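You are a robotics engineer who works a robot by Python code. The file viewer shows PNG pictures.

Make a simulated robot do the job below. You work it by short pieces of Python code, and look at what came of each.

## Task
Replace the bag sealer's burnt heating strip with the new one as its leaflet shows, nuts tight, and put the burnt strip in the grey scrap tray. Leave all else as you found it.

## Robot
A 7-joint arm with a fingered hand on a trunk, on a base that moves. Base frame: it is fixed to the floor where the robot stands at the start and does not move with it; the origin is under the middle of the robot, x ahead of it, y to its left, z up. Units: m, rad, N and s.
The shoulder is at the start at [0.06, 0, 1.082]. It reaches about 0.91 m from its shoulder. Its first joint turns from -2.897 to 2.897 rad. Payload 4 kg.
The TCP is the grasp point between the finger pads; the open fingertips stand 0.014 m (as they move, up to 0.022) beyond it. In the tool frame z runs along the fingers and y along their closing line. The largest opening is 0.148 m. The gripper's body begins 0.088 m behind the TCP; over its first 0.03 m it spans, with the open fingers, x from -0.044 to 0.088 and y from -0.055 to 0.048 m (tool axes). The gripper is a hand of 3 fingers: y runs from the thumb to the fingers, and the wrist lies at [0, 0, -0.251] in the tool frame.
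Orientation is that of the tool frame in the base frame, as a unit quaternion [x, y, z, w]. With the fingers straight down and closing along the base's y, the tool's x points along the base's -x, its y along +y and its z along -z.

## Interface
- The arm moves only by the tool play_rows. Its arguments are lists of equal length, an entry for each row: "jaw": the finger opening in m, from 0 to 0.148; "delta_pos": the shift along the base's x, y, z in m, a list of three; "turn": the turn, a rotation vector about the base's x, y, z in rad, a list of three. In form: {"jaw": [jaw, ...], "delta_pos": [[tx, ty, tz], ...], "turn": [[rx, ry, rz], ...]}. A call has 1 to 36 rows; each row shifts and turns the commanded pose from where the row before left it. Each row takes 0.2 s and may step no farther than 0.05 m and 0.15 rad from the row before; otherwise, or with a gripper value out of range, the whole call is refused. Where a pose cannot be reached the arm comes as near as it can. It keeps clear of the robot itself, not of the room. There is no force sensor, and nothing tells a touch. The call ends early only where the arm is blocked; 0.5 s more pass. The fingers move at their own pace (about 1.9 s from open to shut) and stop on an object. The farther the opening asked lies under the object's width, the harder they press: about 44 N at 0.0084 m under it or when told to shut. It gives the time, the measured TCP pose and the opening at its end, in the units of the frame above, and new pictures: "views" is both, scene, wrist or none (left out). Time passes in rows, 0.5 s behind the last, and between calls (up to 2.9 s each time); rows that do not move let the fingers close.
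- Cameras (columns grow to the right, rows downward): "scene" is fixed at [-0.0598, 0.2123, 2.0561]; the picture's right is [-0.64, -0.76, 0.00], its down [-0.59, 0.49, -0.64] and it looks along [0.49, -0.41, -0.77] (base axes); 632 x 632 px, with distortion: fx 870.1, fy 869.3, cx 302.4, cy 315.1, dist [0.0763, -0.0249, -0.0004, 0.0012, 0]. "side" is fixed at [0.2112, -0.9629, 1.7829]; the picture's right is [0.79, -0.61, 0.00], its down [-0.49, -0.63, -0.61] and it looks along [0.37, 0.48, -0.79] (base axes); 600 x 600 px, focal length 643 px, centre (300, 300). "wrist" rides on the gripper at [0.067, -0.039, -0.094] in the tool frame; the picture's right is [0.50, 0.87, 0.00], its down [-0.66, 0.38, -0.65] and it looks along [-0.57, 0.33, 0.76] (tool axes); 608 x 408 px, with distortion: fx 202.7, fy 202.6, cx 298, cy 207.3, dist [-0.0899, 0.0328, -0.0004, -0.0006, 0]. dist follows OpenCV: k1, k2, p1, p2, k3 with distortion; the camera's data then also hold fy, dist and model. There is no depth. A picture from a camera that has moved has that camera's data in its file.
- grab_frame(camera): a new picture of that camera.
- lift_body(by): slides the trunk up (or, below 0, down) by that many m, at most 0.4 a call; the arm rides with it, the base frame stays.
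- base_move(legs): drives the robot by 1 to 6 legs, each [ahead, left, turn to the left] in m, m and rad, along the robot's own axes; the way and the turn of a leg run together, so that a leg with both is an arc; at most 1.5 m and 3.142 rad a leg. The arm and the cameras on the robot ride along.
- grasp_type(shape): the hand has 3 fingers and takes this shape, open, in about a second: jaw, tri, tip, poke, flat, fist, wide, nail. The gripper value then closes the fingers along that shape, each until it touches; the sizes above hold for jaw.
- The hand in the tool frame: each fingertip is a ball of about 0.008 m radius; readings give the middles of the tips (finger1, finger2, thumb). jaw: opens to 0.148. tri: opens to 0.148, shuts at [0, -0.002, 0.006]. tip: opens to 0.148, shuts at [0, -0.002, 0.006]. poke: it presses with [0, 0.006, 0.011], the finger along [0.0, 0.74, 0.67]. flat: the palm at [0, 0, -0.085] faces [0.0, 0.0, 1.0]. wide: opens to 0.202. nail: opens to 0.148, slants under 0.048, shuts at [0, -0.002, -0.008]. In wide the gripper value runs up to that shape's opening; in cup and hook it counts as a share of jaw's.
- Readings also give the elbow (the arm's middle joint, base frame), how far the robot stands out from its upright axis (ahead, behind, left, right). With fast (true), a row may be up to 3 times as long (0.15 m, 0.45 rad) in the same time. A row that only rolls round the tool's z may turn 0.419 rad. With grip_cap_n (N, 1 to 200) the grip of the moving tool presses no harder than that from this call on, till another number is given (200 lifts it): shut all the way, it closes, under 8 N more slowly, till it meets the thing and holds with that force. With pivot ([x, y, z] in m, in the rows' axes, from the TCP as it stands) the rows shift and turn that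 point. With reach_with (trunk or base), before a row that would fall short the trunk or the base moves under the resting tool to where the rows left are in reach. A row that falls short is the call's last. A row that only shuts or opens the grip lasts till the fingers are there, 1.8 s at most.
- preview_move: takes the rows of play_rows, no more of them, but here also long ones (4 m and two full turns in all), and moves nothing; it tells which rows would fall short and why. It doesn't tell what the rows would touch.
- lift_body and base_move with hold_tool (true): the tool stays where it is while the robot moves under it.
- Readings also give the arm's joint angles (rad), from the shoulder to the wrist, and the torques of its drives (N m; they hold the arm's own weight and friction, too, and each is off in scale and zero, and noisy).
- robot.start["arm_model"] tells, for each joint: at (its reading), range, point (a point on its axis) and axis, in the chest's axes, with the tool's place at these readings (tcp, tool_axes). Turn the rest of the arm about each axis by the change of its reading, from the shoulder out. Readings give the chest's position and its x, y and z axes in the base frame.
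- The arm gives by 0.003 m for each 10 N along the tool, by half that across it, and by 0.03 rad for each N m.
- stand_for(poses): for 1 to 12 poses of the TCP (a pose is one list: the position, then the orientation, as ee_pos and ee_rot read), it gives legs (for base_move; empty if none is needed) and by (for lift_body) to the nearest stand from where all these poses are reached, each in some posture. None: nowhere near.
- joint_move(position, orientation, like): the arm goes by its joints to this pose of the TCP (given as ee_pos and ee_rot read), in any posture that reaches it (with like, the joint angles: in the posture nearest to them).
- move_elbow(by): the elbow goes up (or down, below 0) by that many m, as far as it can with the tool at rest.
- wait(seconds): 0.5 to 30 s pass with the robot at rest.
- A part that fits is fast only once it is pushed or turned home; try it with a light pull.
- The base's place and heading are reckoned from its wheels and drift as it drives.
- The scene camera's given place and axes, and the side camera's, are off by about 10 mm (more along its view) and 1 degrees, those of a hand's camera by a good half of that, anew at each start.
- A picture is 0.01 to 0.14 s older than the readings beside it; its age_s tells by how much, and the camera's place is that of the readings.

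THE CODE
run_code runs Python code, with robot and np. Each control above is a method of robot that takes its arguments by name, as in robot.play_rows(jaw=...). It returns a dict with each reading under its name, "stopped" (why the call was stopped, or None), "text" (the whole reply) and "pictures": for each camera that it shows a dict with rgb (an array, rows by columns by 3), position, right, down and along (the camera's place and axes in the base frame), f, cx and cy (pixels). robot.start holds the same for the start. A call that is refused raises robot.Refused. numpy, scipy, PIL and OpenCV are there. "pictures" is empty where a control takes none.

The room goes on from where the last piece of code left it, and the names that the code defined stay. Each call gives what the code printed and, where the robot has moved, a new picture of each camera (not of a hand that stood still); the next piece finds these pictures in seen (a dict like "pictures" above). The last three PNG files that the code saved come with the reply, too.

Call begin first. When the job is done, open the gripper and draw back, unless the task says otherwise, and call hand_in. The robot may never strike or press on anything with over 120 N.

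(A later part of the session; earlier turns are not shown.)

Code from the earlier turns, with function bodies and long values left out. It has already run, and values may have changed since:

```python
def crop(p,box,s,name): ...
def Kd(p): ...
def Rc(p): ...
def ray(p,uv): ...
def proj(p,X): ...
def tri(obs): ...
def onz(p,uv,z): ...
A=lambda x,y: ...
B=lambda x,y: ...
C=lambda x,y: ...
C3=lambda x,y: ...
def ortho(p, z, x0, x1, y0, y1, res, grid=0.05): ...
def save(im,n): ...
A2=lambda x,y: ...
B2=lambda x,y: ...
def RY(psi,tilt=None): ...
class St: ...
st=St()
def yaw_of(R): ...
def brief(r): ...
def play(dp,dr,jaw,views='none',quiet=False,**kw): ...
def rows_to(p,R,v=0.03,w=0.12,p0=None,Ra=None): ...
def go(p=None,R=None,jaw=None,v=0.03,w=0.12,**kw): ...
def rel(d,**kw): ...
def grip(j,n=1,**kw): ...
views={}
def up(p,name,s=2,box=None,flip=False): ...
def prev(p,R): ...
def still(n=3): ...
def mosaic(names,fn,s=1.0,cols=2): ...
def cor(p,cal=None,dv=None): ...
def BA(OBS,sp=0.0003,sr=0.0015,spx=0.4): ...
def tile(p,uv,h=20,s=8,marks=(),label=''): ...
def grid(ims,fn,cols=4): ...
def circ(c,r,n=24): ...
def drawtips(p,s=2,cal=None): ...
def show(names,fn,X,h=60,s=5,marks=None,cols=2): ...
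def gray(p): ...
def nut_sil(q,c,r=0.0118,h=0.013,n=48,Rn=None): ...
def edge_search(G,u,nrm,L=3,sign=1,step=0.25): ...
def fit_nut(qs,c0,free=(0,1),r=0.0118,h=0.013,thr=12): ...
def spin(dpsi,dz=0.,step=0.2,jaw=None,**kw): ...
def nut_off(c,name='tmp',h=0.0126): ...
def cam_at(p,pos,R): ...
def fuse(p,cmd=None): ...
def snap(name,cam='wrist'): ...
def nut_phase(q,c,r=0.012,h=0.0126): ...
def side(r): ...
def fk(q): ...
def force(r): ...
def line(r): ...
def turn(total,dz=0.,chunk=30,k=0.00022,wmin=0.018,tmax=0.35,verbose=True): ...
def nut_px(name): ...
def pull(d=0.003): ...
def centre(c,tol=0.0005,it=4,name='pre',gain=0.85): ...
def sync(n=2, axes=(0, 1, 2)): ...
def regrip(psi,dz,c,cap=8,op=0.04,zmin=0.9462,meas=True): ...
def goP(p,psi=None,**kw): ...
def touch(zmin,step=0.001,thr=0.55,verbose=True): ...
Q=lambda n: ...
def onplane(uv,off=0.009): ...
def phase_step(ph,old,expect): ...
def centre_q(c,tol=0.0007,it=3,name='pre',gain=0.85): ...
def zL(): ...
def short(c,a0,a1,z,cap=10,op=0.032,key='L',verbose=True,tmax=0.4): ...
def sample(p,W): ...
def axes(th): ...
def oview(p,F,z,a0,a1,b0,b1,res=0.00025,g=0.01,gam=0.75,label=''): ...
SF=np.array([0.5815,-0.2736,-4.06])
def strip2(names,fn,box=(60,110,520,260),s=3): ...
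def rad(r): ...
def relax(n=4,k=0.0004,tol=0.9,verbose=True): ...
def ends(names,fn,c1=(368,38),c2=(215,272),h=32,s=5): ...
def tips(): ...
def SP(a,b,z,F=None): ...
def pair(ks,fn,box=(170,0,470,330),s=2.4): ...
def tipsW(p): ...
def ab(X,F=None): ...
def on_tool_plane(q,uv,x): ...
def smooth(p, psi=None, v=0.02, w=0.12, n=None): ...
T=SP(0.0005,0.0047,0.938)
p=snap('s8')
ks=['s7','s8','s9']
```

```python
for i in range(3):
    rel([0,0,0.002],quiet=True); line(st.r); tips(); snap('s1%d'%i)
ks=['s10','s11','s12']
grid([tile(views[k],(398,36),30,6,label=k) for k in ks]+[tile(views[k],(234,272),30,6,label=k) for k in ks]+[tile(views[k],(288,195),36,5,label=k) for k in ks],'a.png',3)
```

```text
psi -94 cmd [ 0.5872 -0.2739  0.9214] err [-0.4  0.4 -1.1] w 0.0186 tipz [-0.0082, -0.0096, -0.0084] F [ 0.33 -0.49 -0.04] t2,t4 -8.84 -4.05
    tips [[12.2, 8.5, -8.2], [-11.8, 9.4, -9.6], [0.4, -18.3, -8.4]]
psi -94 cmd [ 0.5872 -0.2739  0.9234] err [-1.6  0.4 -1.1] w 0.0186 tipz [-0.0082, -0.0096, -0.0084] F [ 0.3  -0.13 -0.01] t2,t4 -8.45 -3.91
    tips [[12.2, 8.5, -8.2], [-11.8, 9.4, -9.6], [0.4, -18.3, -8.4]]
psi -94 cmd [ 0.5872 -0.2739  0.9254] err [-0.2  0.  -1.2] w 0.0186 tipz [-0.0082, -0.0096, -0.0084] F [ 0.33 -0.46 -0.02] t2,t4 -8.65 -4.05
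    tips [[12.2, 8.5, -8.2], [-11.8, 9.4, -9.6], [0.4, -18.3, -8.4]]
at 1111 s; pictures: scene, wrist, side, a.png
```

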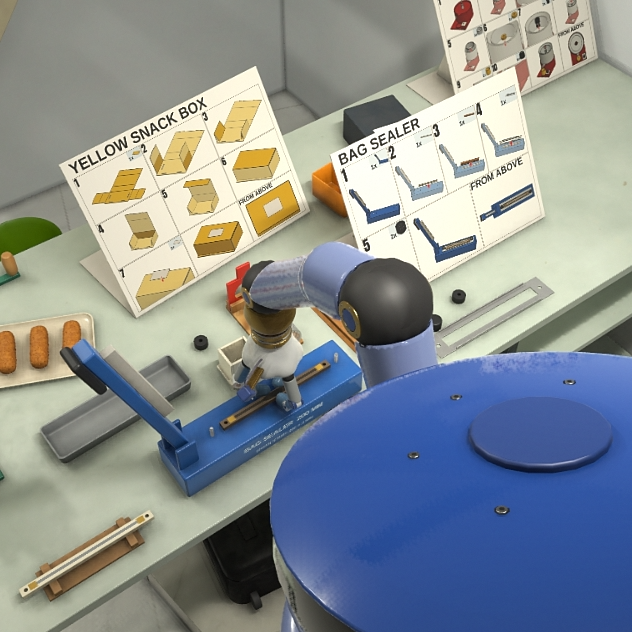

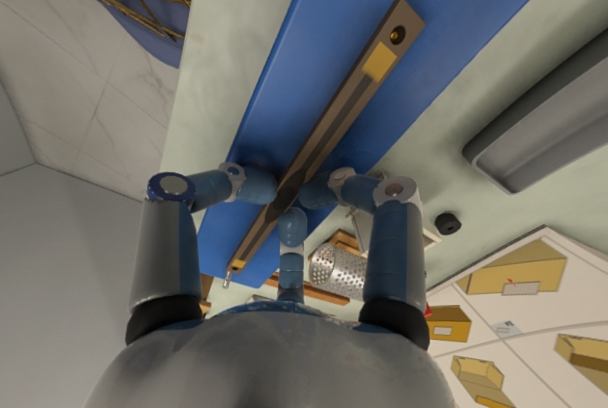

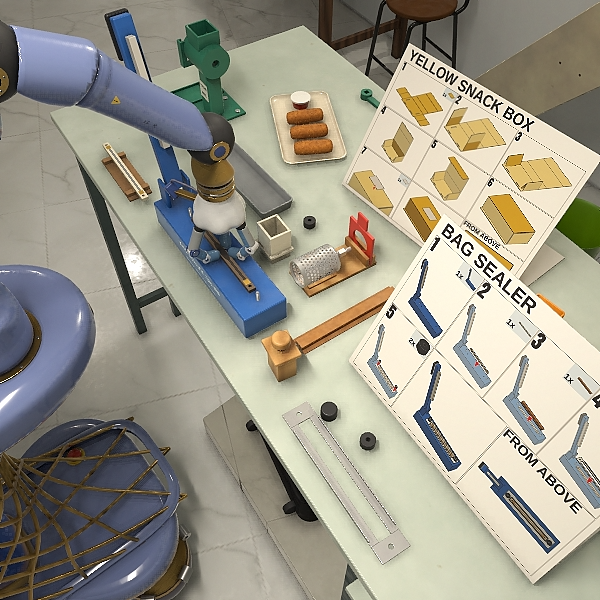

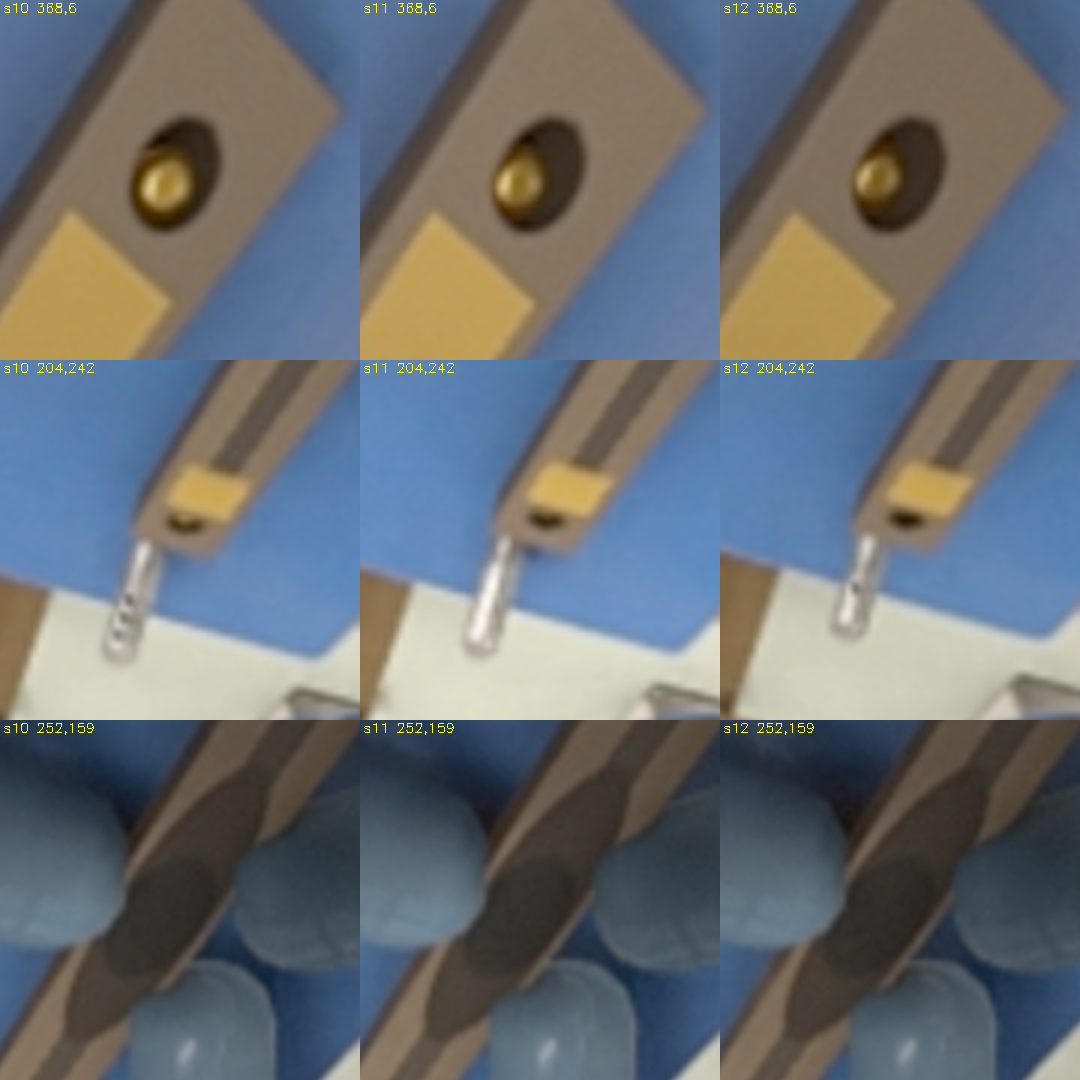

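```python
for i,d in enumerate((0.002,0.002,0.004,0.008)):
    rel([0,0,d],v=0.004,quiet=True); line(st.r); snap('s1%d'%(i+3))
ks=['s13','s14','s15','s16']
grid([tile(views[k],(398,36),30,5,label=k) for k in ks]+[tile(views[k],(234,272),30,5,label=k) for k in ks],'a.png',4)
smooth([st.p[0],st.p[1],0.96],v=0.012)
smooth([0.69,-0.235,0.96],v=0.025); snap('s17'); tips()
up(views['s17'],'b.png')
save(ortho(cor(views['s17']),0.88,0.65,0.87,-0.28,0.1,0.0004,grid=0.02),'c.png')
```

```text
psi -94 cmd [ 0.5872 -0.2739  0.9274] err [-1.2 -0.5  0.5] w 0.0186 tipz [-0.0082, -0.0096, -0.0084] F [0.16 0.03 0.04] t2,t4 -8.48 -3.64
psi -94 cmd [ 0.5872 -0.2739  0.9294] err [-0.8  0.5  0.1] w 0.0186 tipz [-0.0082, -0.0096, -0.0084] F [ 0.27 -0.05  0.01] t2,t4 -8.46 -3.94
psi -94 cmd [ 0.5872 -0.2739  0.9334] err [-0.5 -0.4  0.5] w 0.0186 tipz [-0.0082, -0.0096, -0.0084] F [-0.29 -0.39 -0.04] t2,t4 -8.56 -3.74
psi -94 cmd [ 0.5872 -0.2739  0.9414] err [-1.1  0.  -0.1] w 0.0186 tipz [-0.0082, -0.0096, -0.0084] F [ 0.42 -0.42 -0.04] t2,t4 -7.94 -4.11
    tips [[12.2, 8.5, -8.2], [-11.8, 9.4, -9.6], [0.4, -18.3, -8.4]]
at 1116 s; pictures: scene, wrist, side, a.png, b.png, c.png
```

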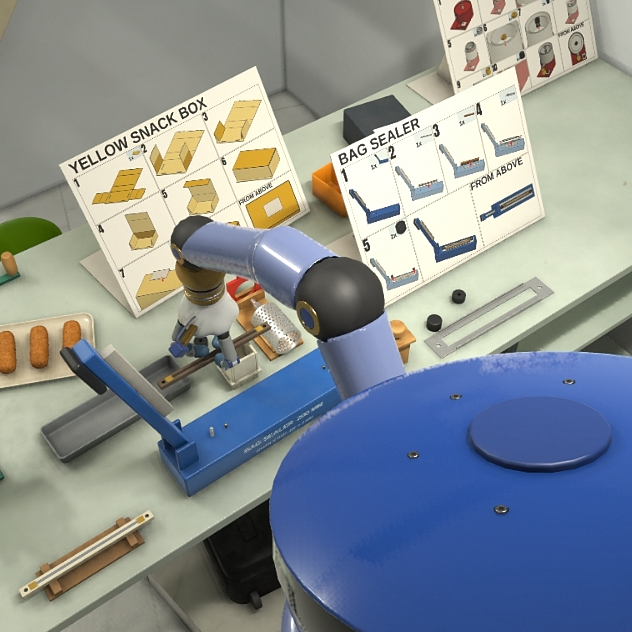

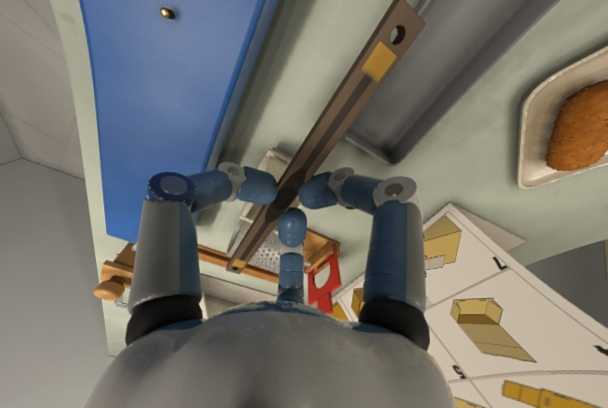

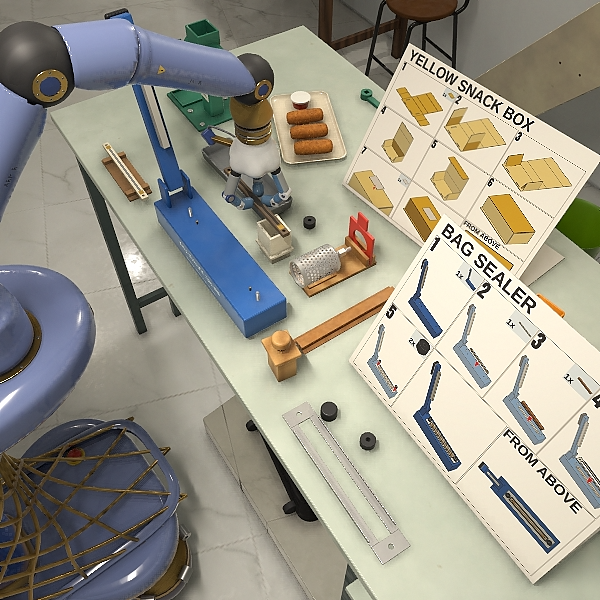

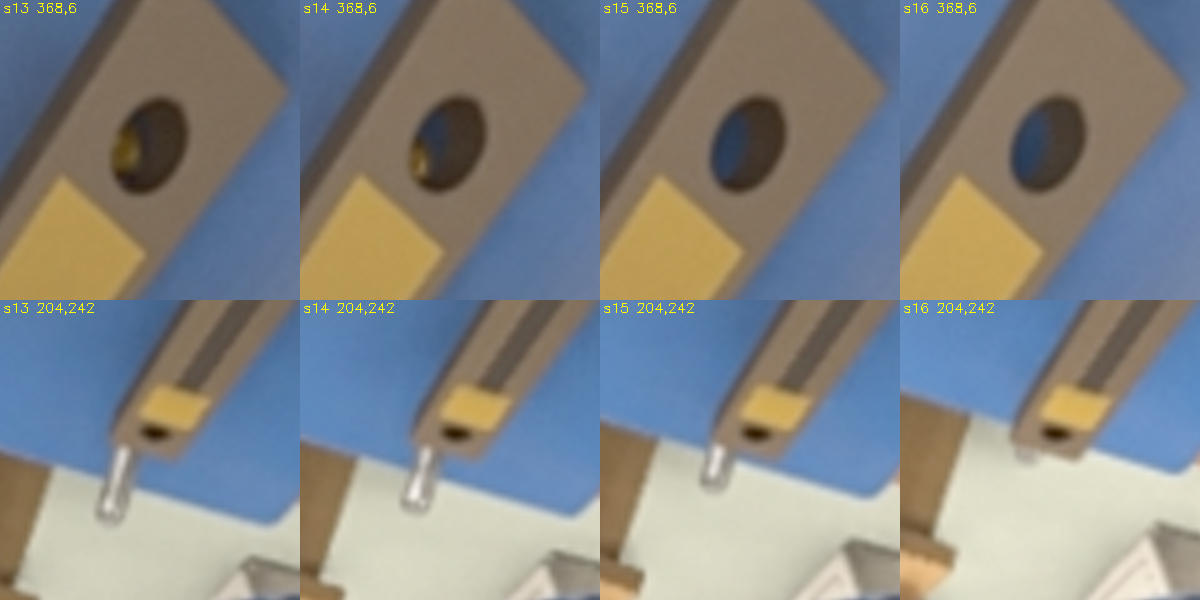

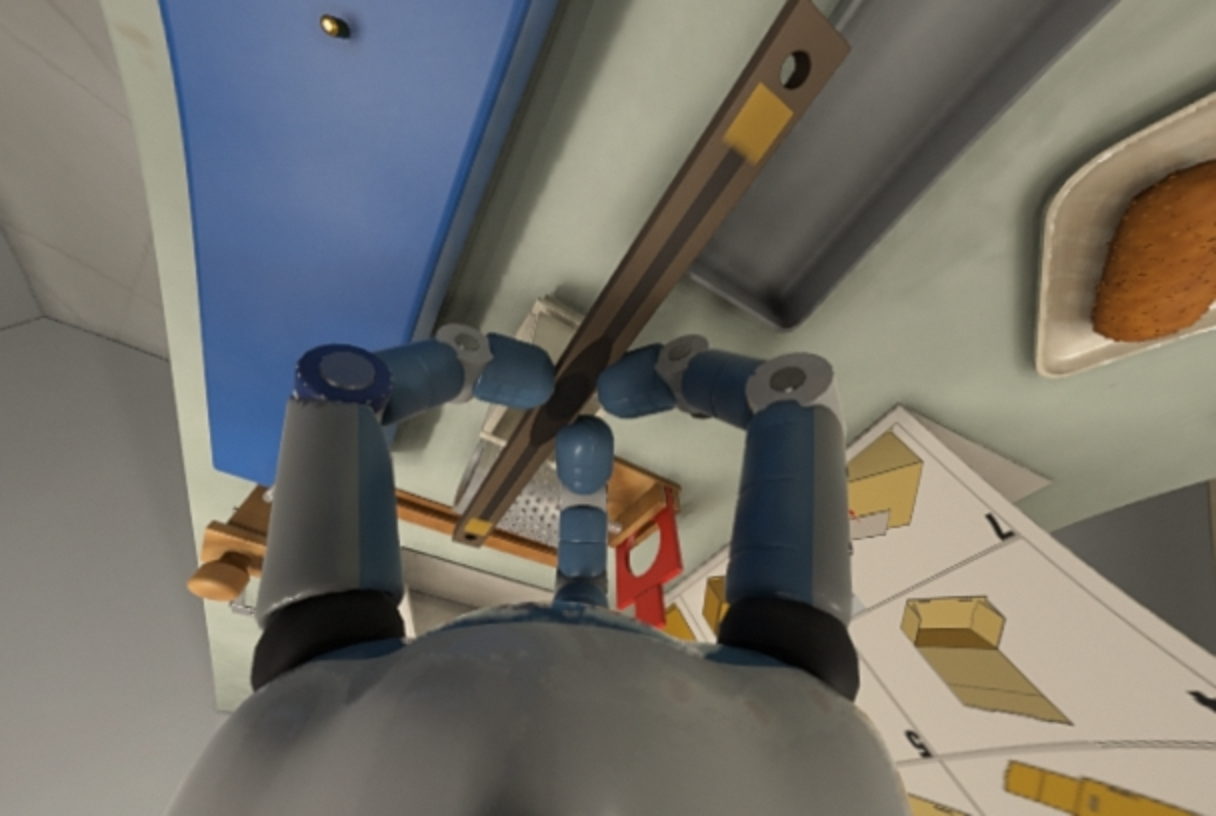

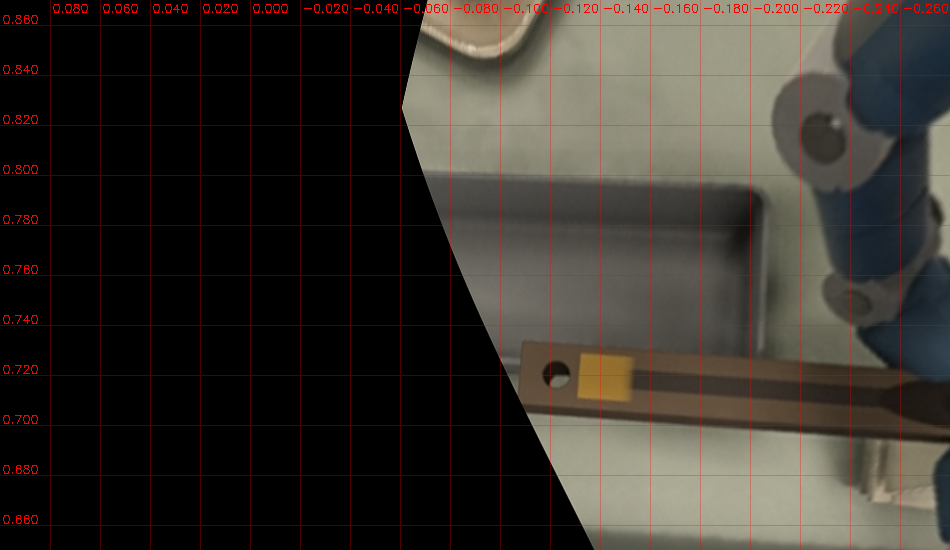

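```python
smooth([0.735,-0.16,0.96],v=0.025)
smooth([0.768,-0.075,0.945],-92.5,v=0.025); snap('s18'); line(st.r)
smooth([0.768,-0.075,0.905],v=0.015); snap('s19'); line(st.r)
mosaic(['s18','s19'],'a.png',1.0)
save(np.vstack([ortho(cor(views[k]),0.88,0.70,0.83,-0.24,0.1,0.0003,grid=0.02) for k in ('s18','s19')]),'c.png')
```

```text
psi -92 cmd [ 0.768 -0.075  0.945] err [-0.3 -0.2 -0.5] w 0.0182 tipz [-0.0092, -0.0096, -0.0084] F [ 0.1  -0.5   0.05] t2,t4 -13.27 -4.93
psi -92 cmd [ 0.768 -0.075  0.905] err [-0.3 -0.3  0.1] w 0.0182 tipz [-0.0092, -0.0096, -0.0084] F [-0.21 -0.27 -0.04] t2,t4 -13.34 -4.69
at 1120 s; pictures: scene, wrist, side, a.png, c.png
```

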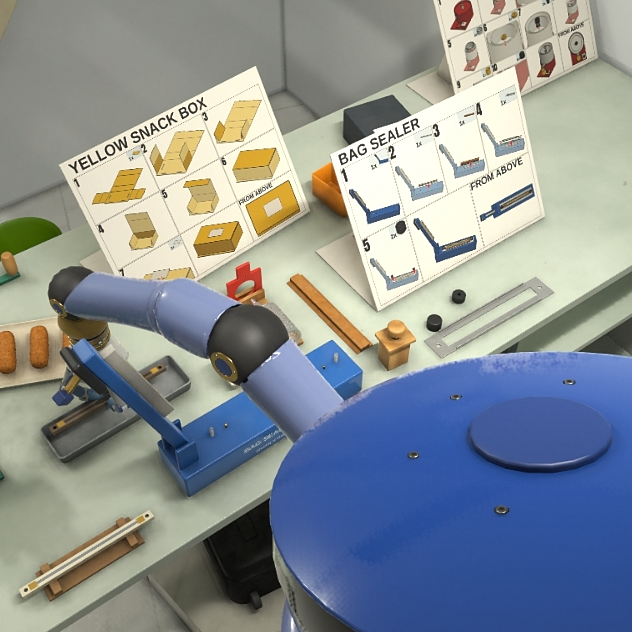

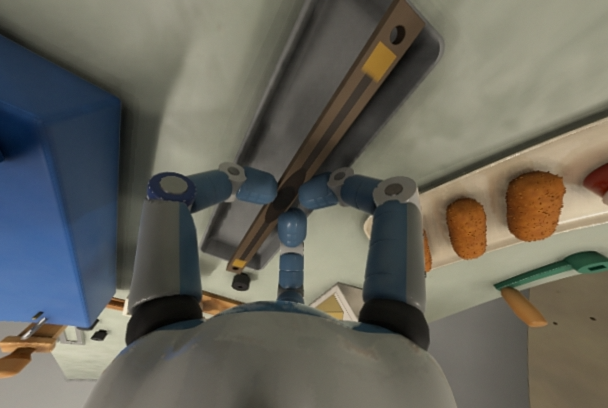

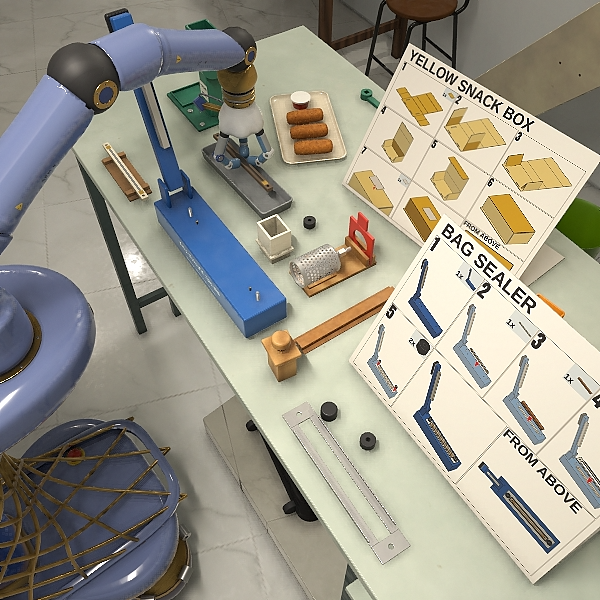

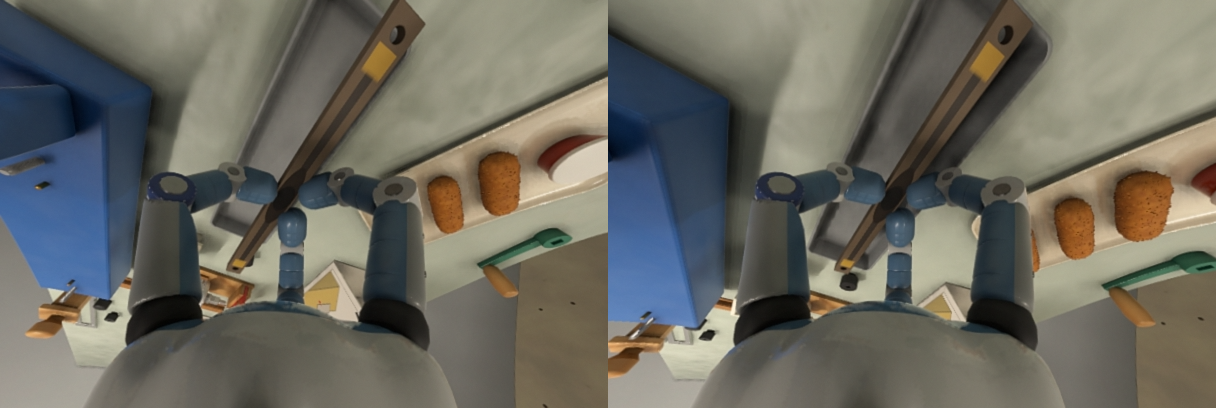

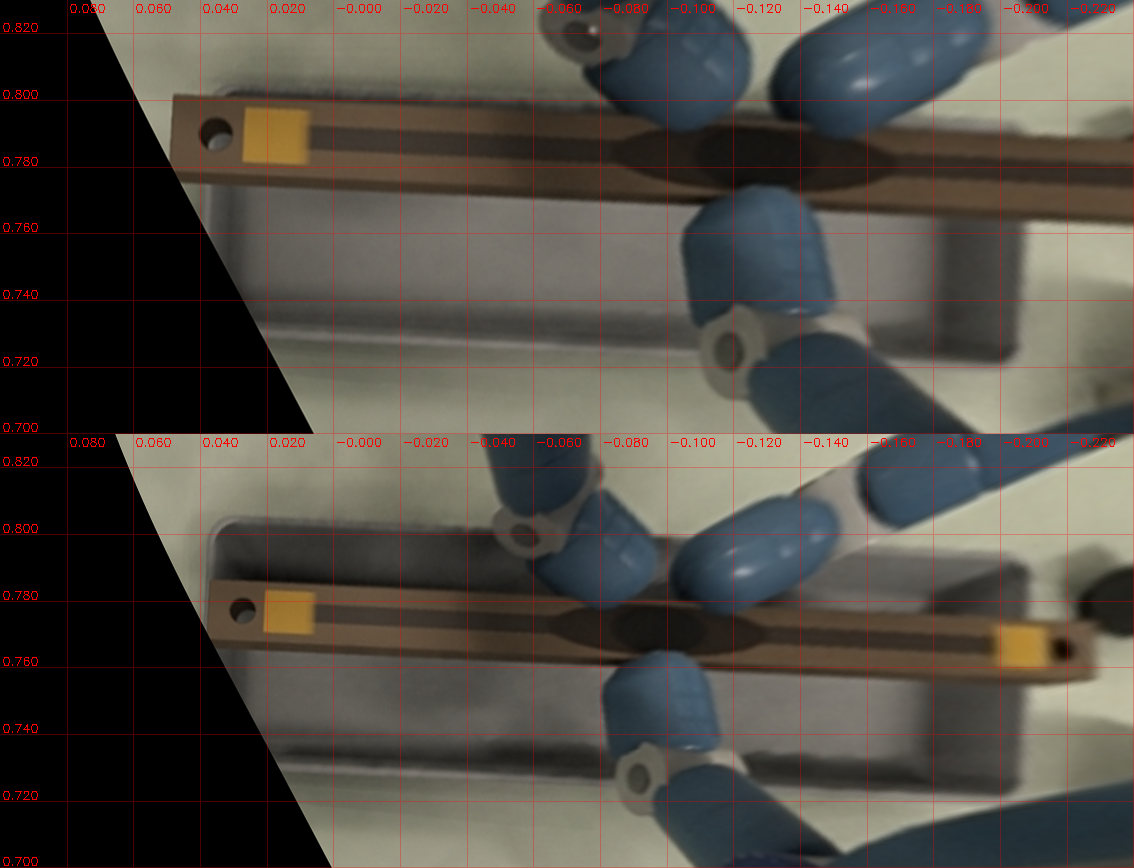

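```python
smooth([0.7705,-0.085,0.886],v=0.01); line(st.r)
print(touch(0.866,step=0.0015,thr=0.45)); tips(); snap('s20')
up(views['s20'],'a.png')
```

```text
psi -92 cmd [ 0.7705 -0.085   0.886 ] err [-1.7  0.6  0.3] w 0.0182 tipz [-0.0092, -0.0096, -0.0084] F [-0.14 -0.23 -0.03] t2,t4 -13.7 -4.33
psi -92 cmd [ 0.7705 -0.085   0.8845] err [-1.5  0.1 -0.4] w 0.0182 tipz [-0.0092, -0.0096, -0.0084] F [-0.2  -0.17  0.01] t2,t4 -13.43 -4.54
psi -92 cmd [ 0.7705 -0.085   0.883 ] err [-1.9 -0.1  0.5] w 0.0182 tipz [-0.0092, -0.0096, -0.0084] F [-0.06 -0.07  0.04] t2,t4 -13.42 -4.46
psi -92 cmd [ 0.7705 -0.085   0.8815] err [-1.5  0.3  0.3] w 0.0182 tipz [-0.0092, -0.0096, -0.0084] F [-0.15 -0.21 -0.02] t2,t4 -13.78 -4.38
psi -92 cmd [ 0.7705 -0.085   0.88  ] err [-1.  -0.1 -0.2] w 0.0182 tipz [-0.0092, -0.0096, -0.0084] F [-0.29  0.03  0.05] t2,t4 -13.8 -4.37
psi -92 cmd [ 0.7705 -0.085   0.8785] err [-1.2 -1.1  0.1] w 0.0182 tipz [-0.0092, -0.0096, -0.0084] F [ 0.31 -0.12 -0.01] t2,t4 -13.63 -4.41
psi -92 cmd [ 0.7705 -0.085   0.877 ] err [-1.  -0.6 -0. ] w 0.0182 tipz [-0.0092, -0.0096, -0.0084] F [ 0.47 -0.42 -0.04] t2,t4 -12.47 -4.12
psi -92 cmd [ 0.7705 -0.085   0.8755] err [-1.1 -0.3  1.8] w 0.0181 tipz [-0.0088, -0.0096, -0.0084] F [ 0.64 -0.45  0.01] t2,t4 -11.45 -3.56
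True
    tips [[12.0, 9.1, -8.8], [-11.8, 9.4, -9.6], [0.4, -18.3, -8.4]]
at 1125 s; pictures: scene, wrist, side, a.png
```

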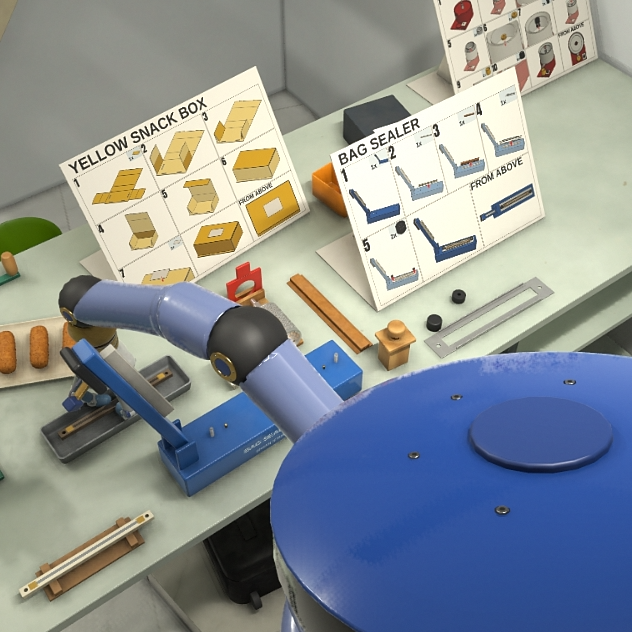

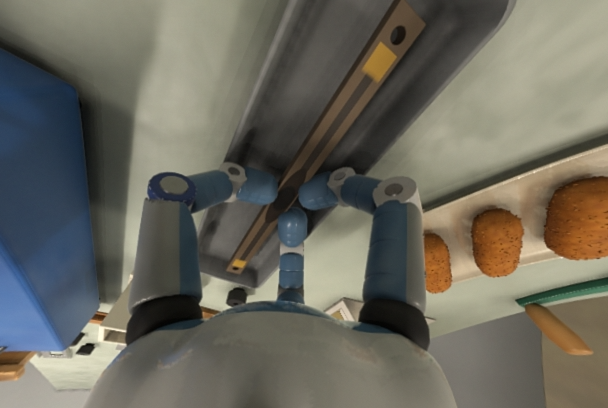

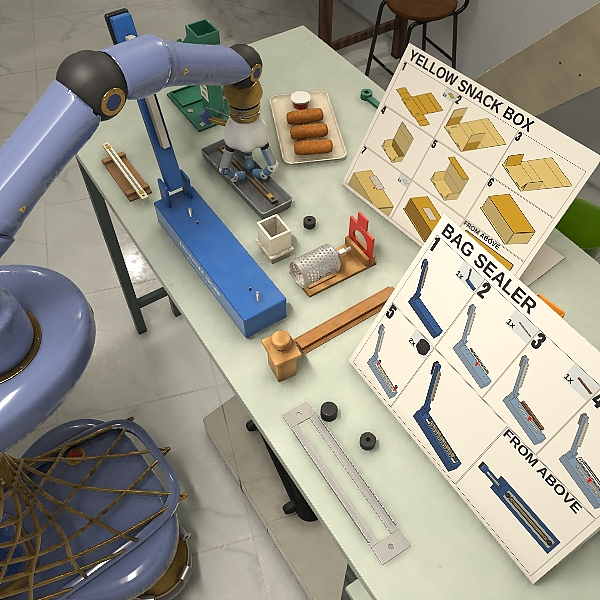

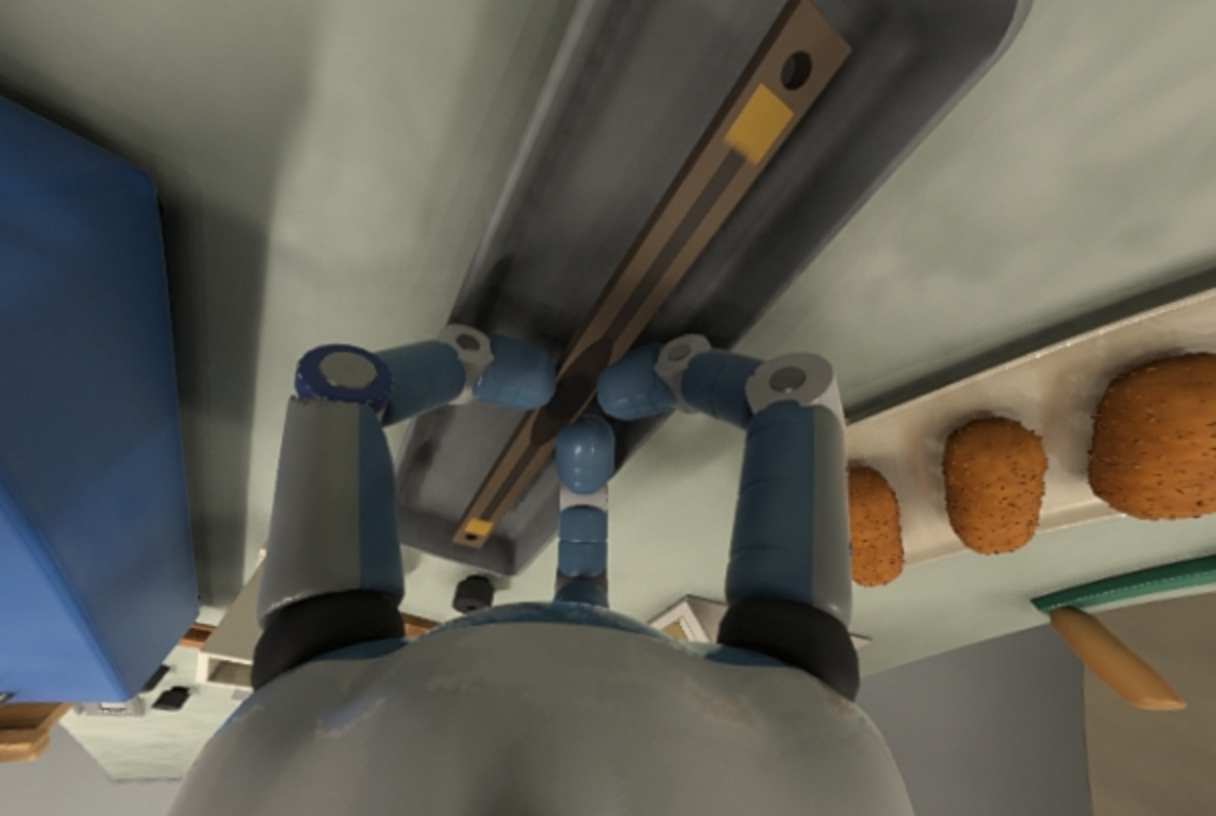

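```python
rel([0.001,0,0.0032],quiet=True); line(st.r)
grip(0.027,1,quiet=True); still(3); line(st.r); tips(); snap('s21')
rel([0,0,0.012],v=0.004,quiet=True); smooth([st.p[0],st.p[1],0.93],v=0.02); snap('s22')
smooth([st.p[0],st.p[1],0.97],v=0.02)
mosaic(['s21','s22'],'a.png',1.0)
smooth([0.73,-0.17,0.975],v=0.03); smooth(SP(0.02,0.0,0.975),-94.06,v=0.03)
```

```text
psi -92 cmd [ 0.7715 -0.085   0.8787] err [-1.5 -0.3 -0.2] w 0.0178 tipz [-0.0088, -0.0096, -0.0084] F [-0.18  0.08  0.04] t2,t4 -13.82 -4.33
psi -92 cmd [ 0.7715 -0.085   0.8787] err [-1.3 -0.4  0.3] w 0.0269 tipz [-0.0078, -0.0082, -0.0073] F [ 0.44 -0.16  0.  ] t2,t4 -13.07 -4.46
    tips [[19.4, 10.0, -7.8], [-18.9, 9.4, -8.2], [-0.2, -22.7, -7.3]]
at 1134 s; pictures: scene, wrist, side, a.png
```

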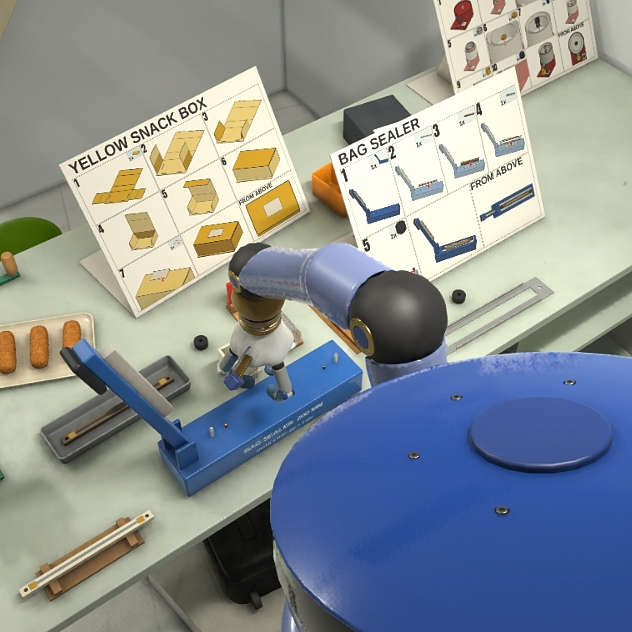

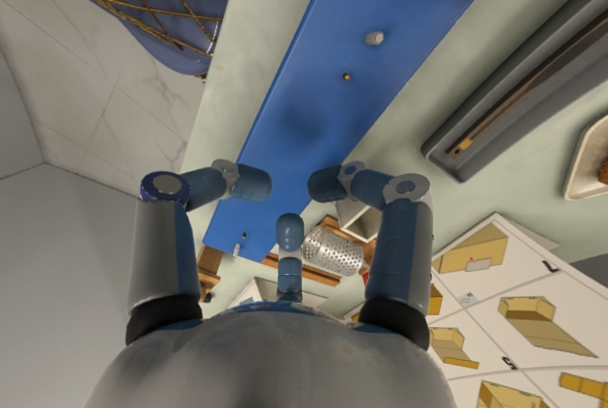

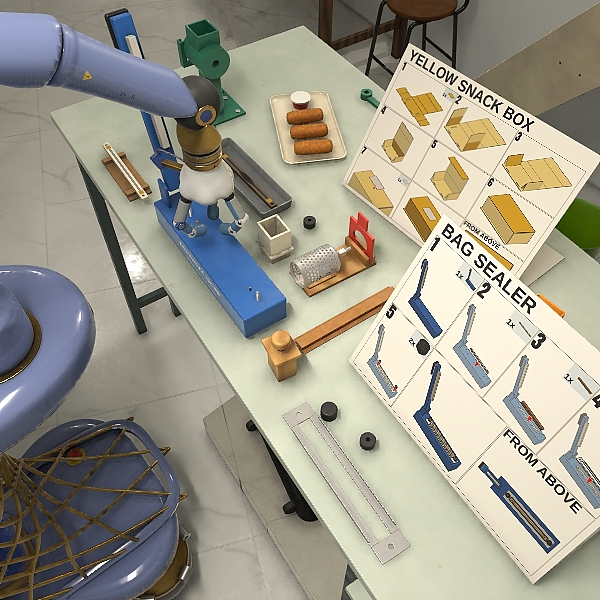

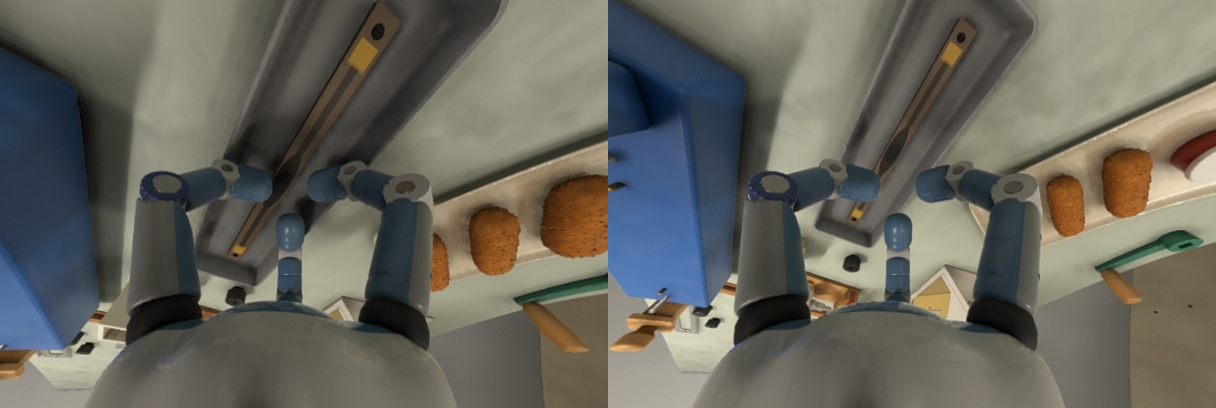

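```python
grip(0.04,1,quiet=True)
smooth([0.5866,-0.2739,0.940],v=0.02); print(sync(2)); go([0.5866,-0.2739,0.940],quiet=True); snap('pn1')
go([0.5866,-0.2739,0.930],v=0.004,quiet=True); snap('pn2')
smooth(SP(-0.03,0.03,0.935),v=0.02); sync(1); snap('pn3')
smooth(SP(0.04,0.02,0.935),v=0.02); sync(1); snap('pn4')
smooth(SP(0.0,-0.02,0.975),v=0.02)
PIN=[SP(0.0945,0,0.924),SP(-0.0935,0,0.924)]
ks=['pn1','pn2','pn3','pn4']
grid([tile(views[k],proj(cor(views[k]),X)[0],15,10,proj(cor(views[k]),[X,X-[0,0,0.005]]),label=k) for X in PIN for k in ks],'a.png',4)
d=snap('cD','side'); s=snap('cS','scene')
save(np.hstack([tile(d,(140,90),90,4,label='side'),tile(s,(110,420),90,4,label='scene')]),'b.png')
```

```text
[-0.0007  0.0005 -0.001 ]
at 1142 s; pictures: scene, wrist, side, a.png, b.png
```

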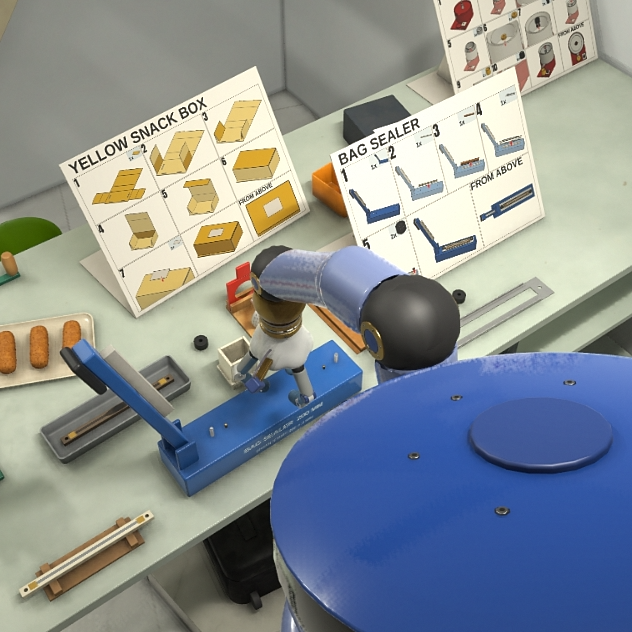

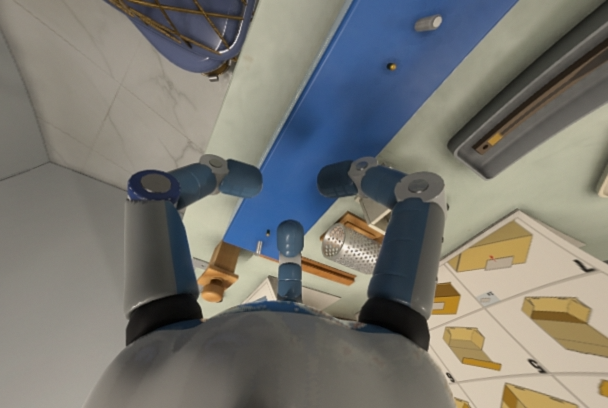

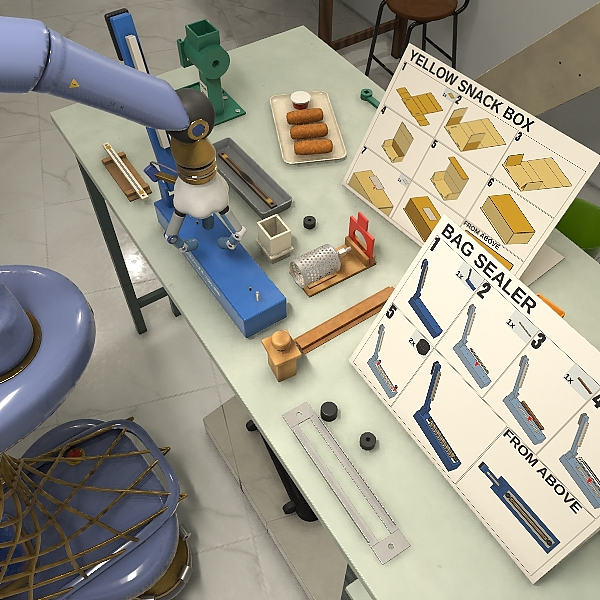

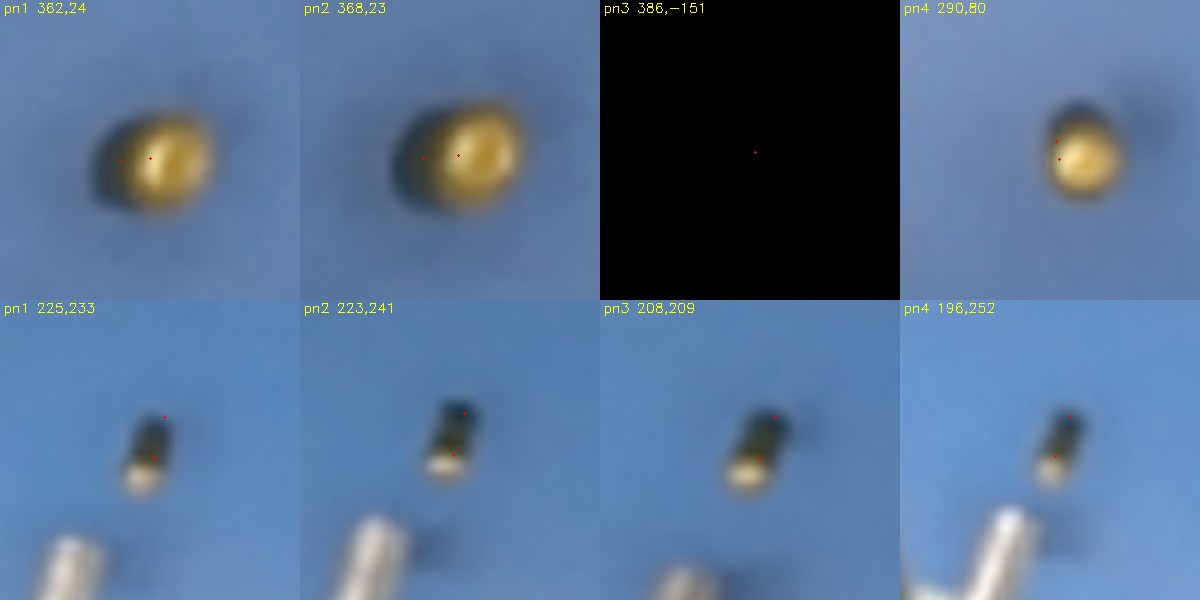

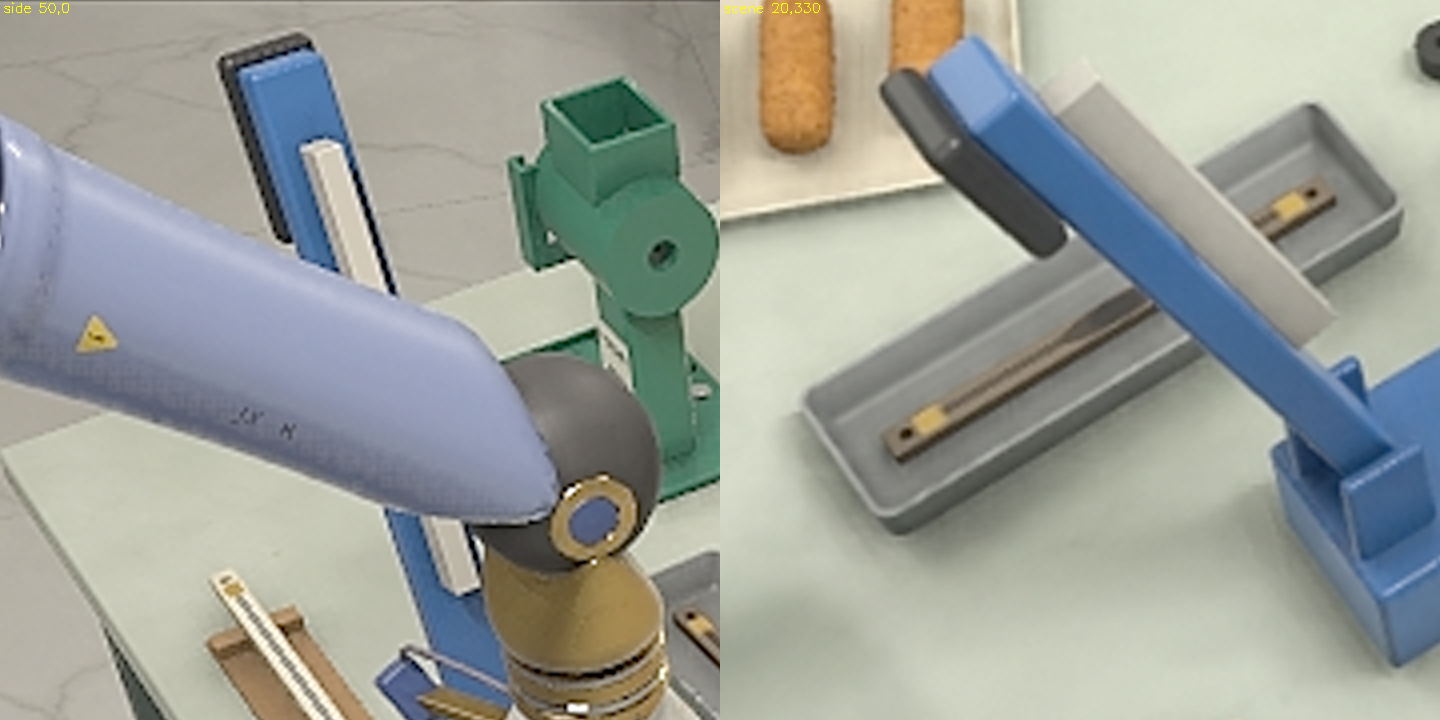

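```python
d=views['cD']; s=views['cS']
for nm,us,ud in (('handle near back',(73.7,370),(105,15.5)),('handle far back',(60,352.5),(125.5,8.5)),('blue near',(95,353),(110.5,18.5)),('blue far',(83.7,338.7),(130,13.5)),('hole L',(26,590.5),(106.5,144.5)),('hole R',(147.5,515.5),(146,195)),('stud L top',(212,428),(189.5,208.5)),('stud R top',(335,353),(256.5,291.5))):
    X,res=tri([(s,us),(d,ud)]); print(nm,X.round(4),np.round(res,4))
print(SP(0.12,0,0.94),SP(-0.12,0,0.94))
print(st.r['joint angles'],st.r['elbow'],st.r['chest position'])
P,Ax,t,T=fk(st.r['joint angles']); print(np.round(P,3))
save(np.hstack([tile(d,(125,172),45,8,label='side'),tile(s,(87,553),72,5,label='scene')]),'b.png')
```

```text
handle near back [0.5769 0.0263 1.2314] [0.0016 0.0016]
handle far back [0.6126 0.025  1.2306] [0.0032 0.0032]
blue near [ 0.5743 -0.0032  1.2407] [0.0008 0.0008]
blue far [ 0.6063 -0.0054  1.2376] [0.0026 0.0026]
hole L [0.5676 0.1898 0.8679] [0.0027 0.0027]
hole R [ 0.5561 -0.0016  0.8652] [0.0039 0.0039]
stud L top [ 0.5815 -0.1463  0.9255] [0.002 0.002]
stud R top [ 0.5668 -0.3851  0.9254] [0.0007 0.0007]
[ 0.59   -0.1539  0.94  ] [ 0.573  -0.3933  0.94  ]
[0.29, 0.229, 0.106, 2.028, -0.024, 0.888, -0.101] [0.2899, -0.2279, 1.3999] [0.1223, -0.2001, 1.0836]
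[[ 0.06   0.    -0.162]
 [ 0.06   0.     0.   ]
 [ 0.082 -0.007  0.099]
 [ 0.168 -0.028  0.32 ]
 [ 0.27  -0.047  0.283]
 [ 0.438 -0.075  0.143]
 [ 0.438 -0.075  0.073]]
at 1142 s; pictures: b.png
```

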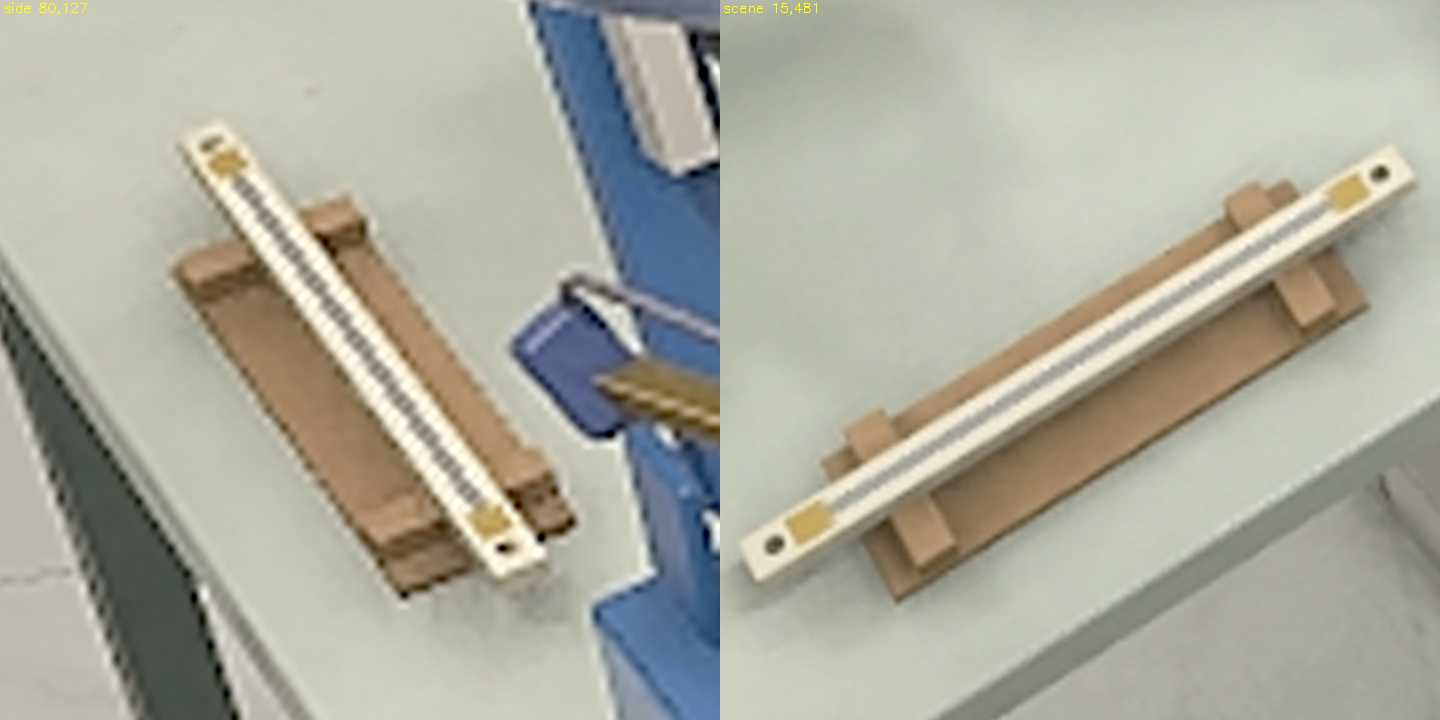

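```python
LEV=np.array([[0.583,-0.011,1.255],[0.585,0.018,1.246],[0.621,0.017,1.245],[0.615,-0.013,1.252],[0.583,-0.012,1.165],[0.578,-0.075,1.10],[0.575,-0.11,0.97]])
def arm_pts(r):
    P,Ax,t,T=fk(r['joint angles']); C=np.array(r['chest position']); M=np.array(r['chest axes']); return C+P@M, C+t@M
def lever_gap(r):
    P,t=arm_pts(r); L=np.vstack([np.linspace(LEV[i],LEV[j],12) for i,j in ((0,1),(1,2),(2,3),(3,0),(1,4),(4,6),(0,5),(5,6))])
    A=np.vstack([np.linspace(P[3],P[4],10),np.linspace(P[4],P[5],20),np.linspace(P[5],t+[0,0,0.09],15)])
    return np.linalg.norm(A[:,None]-L[None],axis=2).min()
print(lever_gap(st.r))
for T in ([0.49,-0.22,0.965],[0.485,-0.08,0.955],[0.485,0.03,0.935],[0.50,0.10,0.915]):
    smooth(T,v=0.03); print(T,'axis-lever %.3f'%lever_gap(st.r),st.r['joint angles'],st.r['elbow'],np.round((np.array(st.r['ee_pos'])-st.p)*1000,1))
snap('n1'); up(views['n1'],'a.png')
```

```text
0.1832435683856362
[0.49, -0.22, 0.965] axis-lever 0.157 [0.222, 0.042, 0.152, 2.306, -0.003, 0.796, 0.0] [0.2315, -0.2078, 1.4169] [-1.  -1.1  1.3]
[0.485, -0.08, 0.955] axis-lever 0.094 [-0.047, 0.113, 0.344, 2.264, -0.052, 0.773, 0.496] [0.2558, -0.182, 1.4129] [-1.3  0.3  0.9]
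[0.485, 0.03, 0.935] axis-lever 0.104 [-0.297, 0.309, 0.401, 2.096, -0.169, 0.77, 0.871] [0.3068, -0.1467, 1.3922] [-0.9 -0.6 -1.3]
[0.5, 0.1, 0.915] axis-lever 0.121 [-0.417, 0.483, 0.415, 1.899, -0.258, 0.813, 1.038] [0.3476, -0.111, 1.3666] [-0.3 -1.3  2.6]
at 1148 s; pictures: scene, wrist, side, a.png
```

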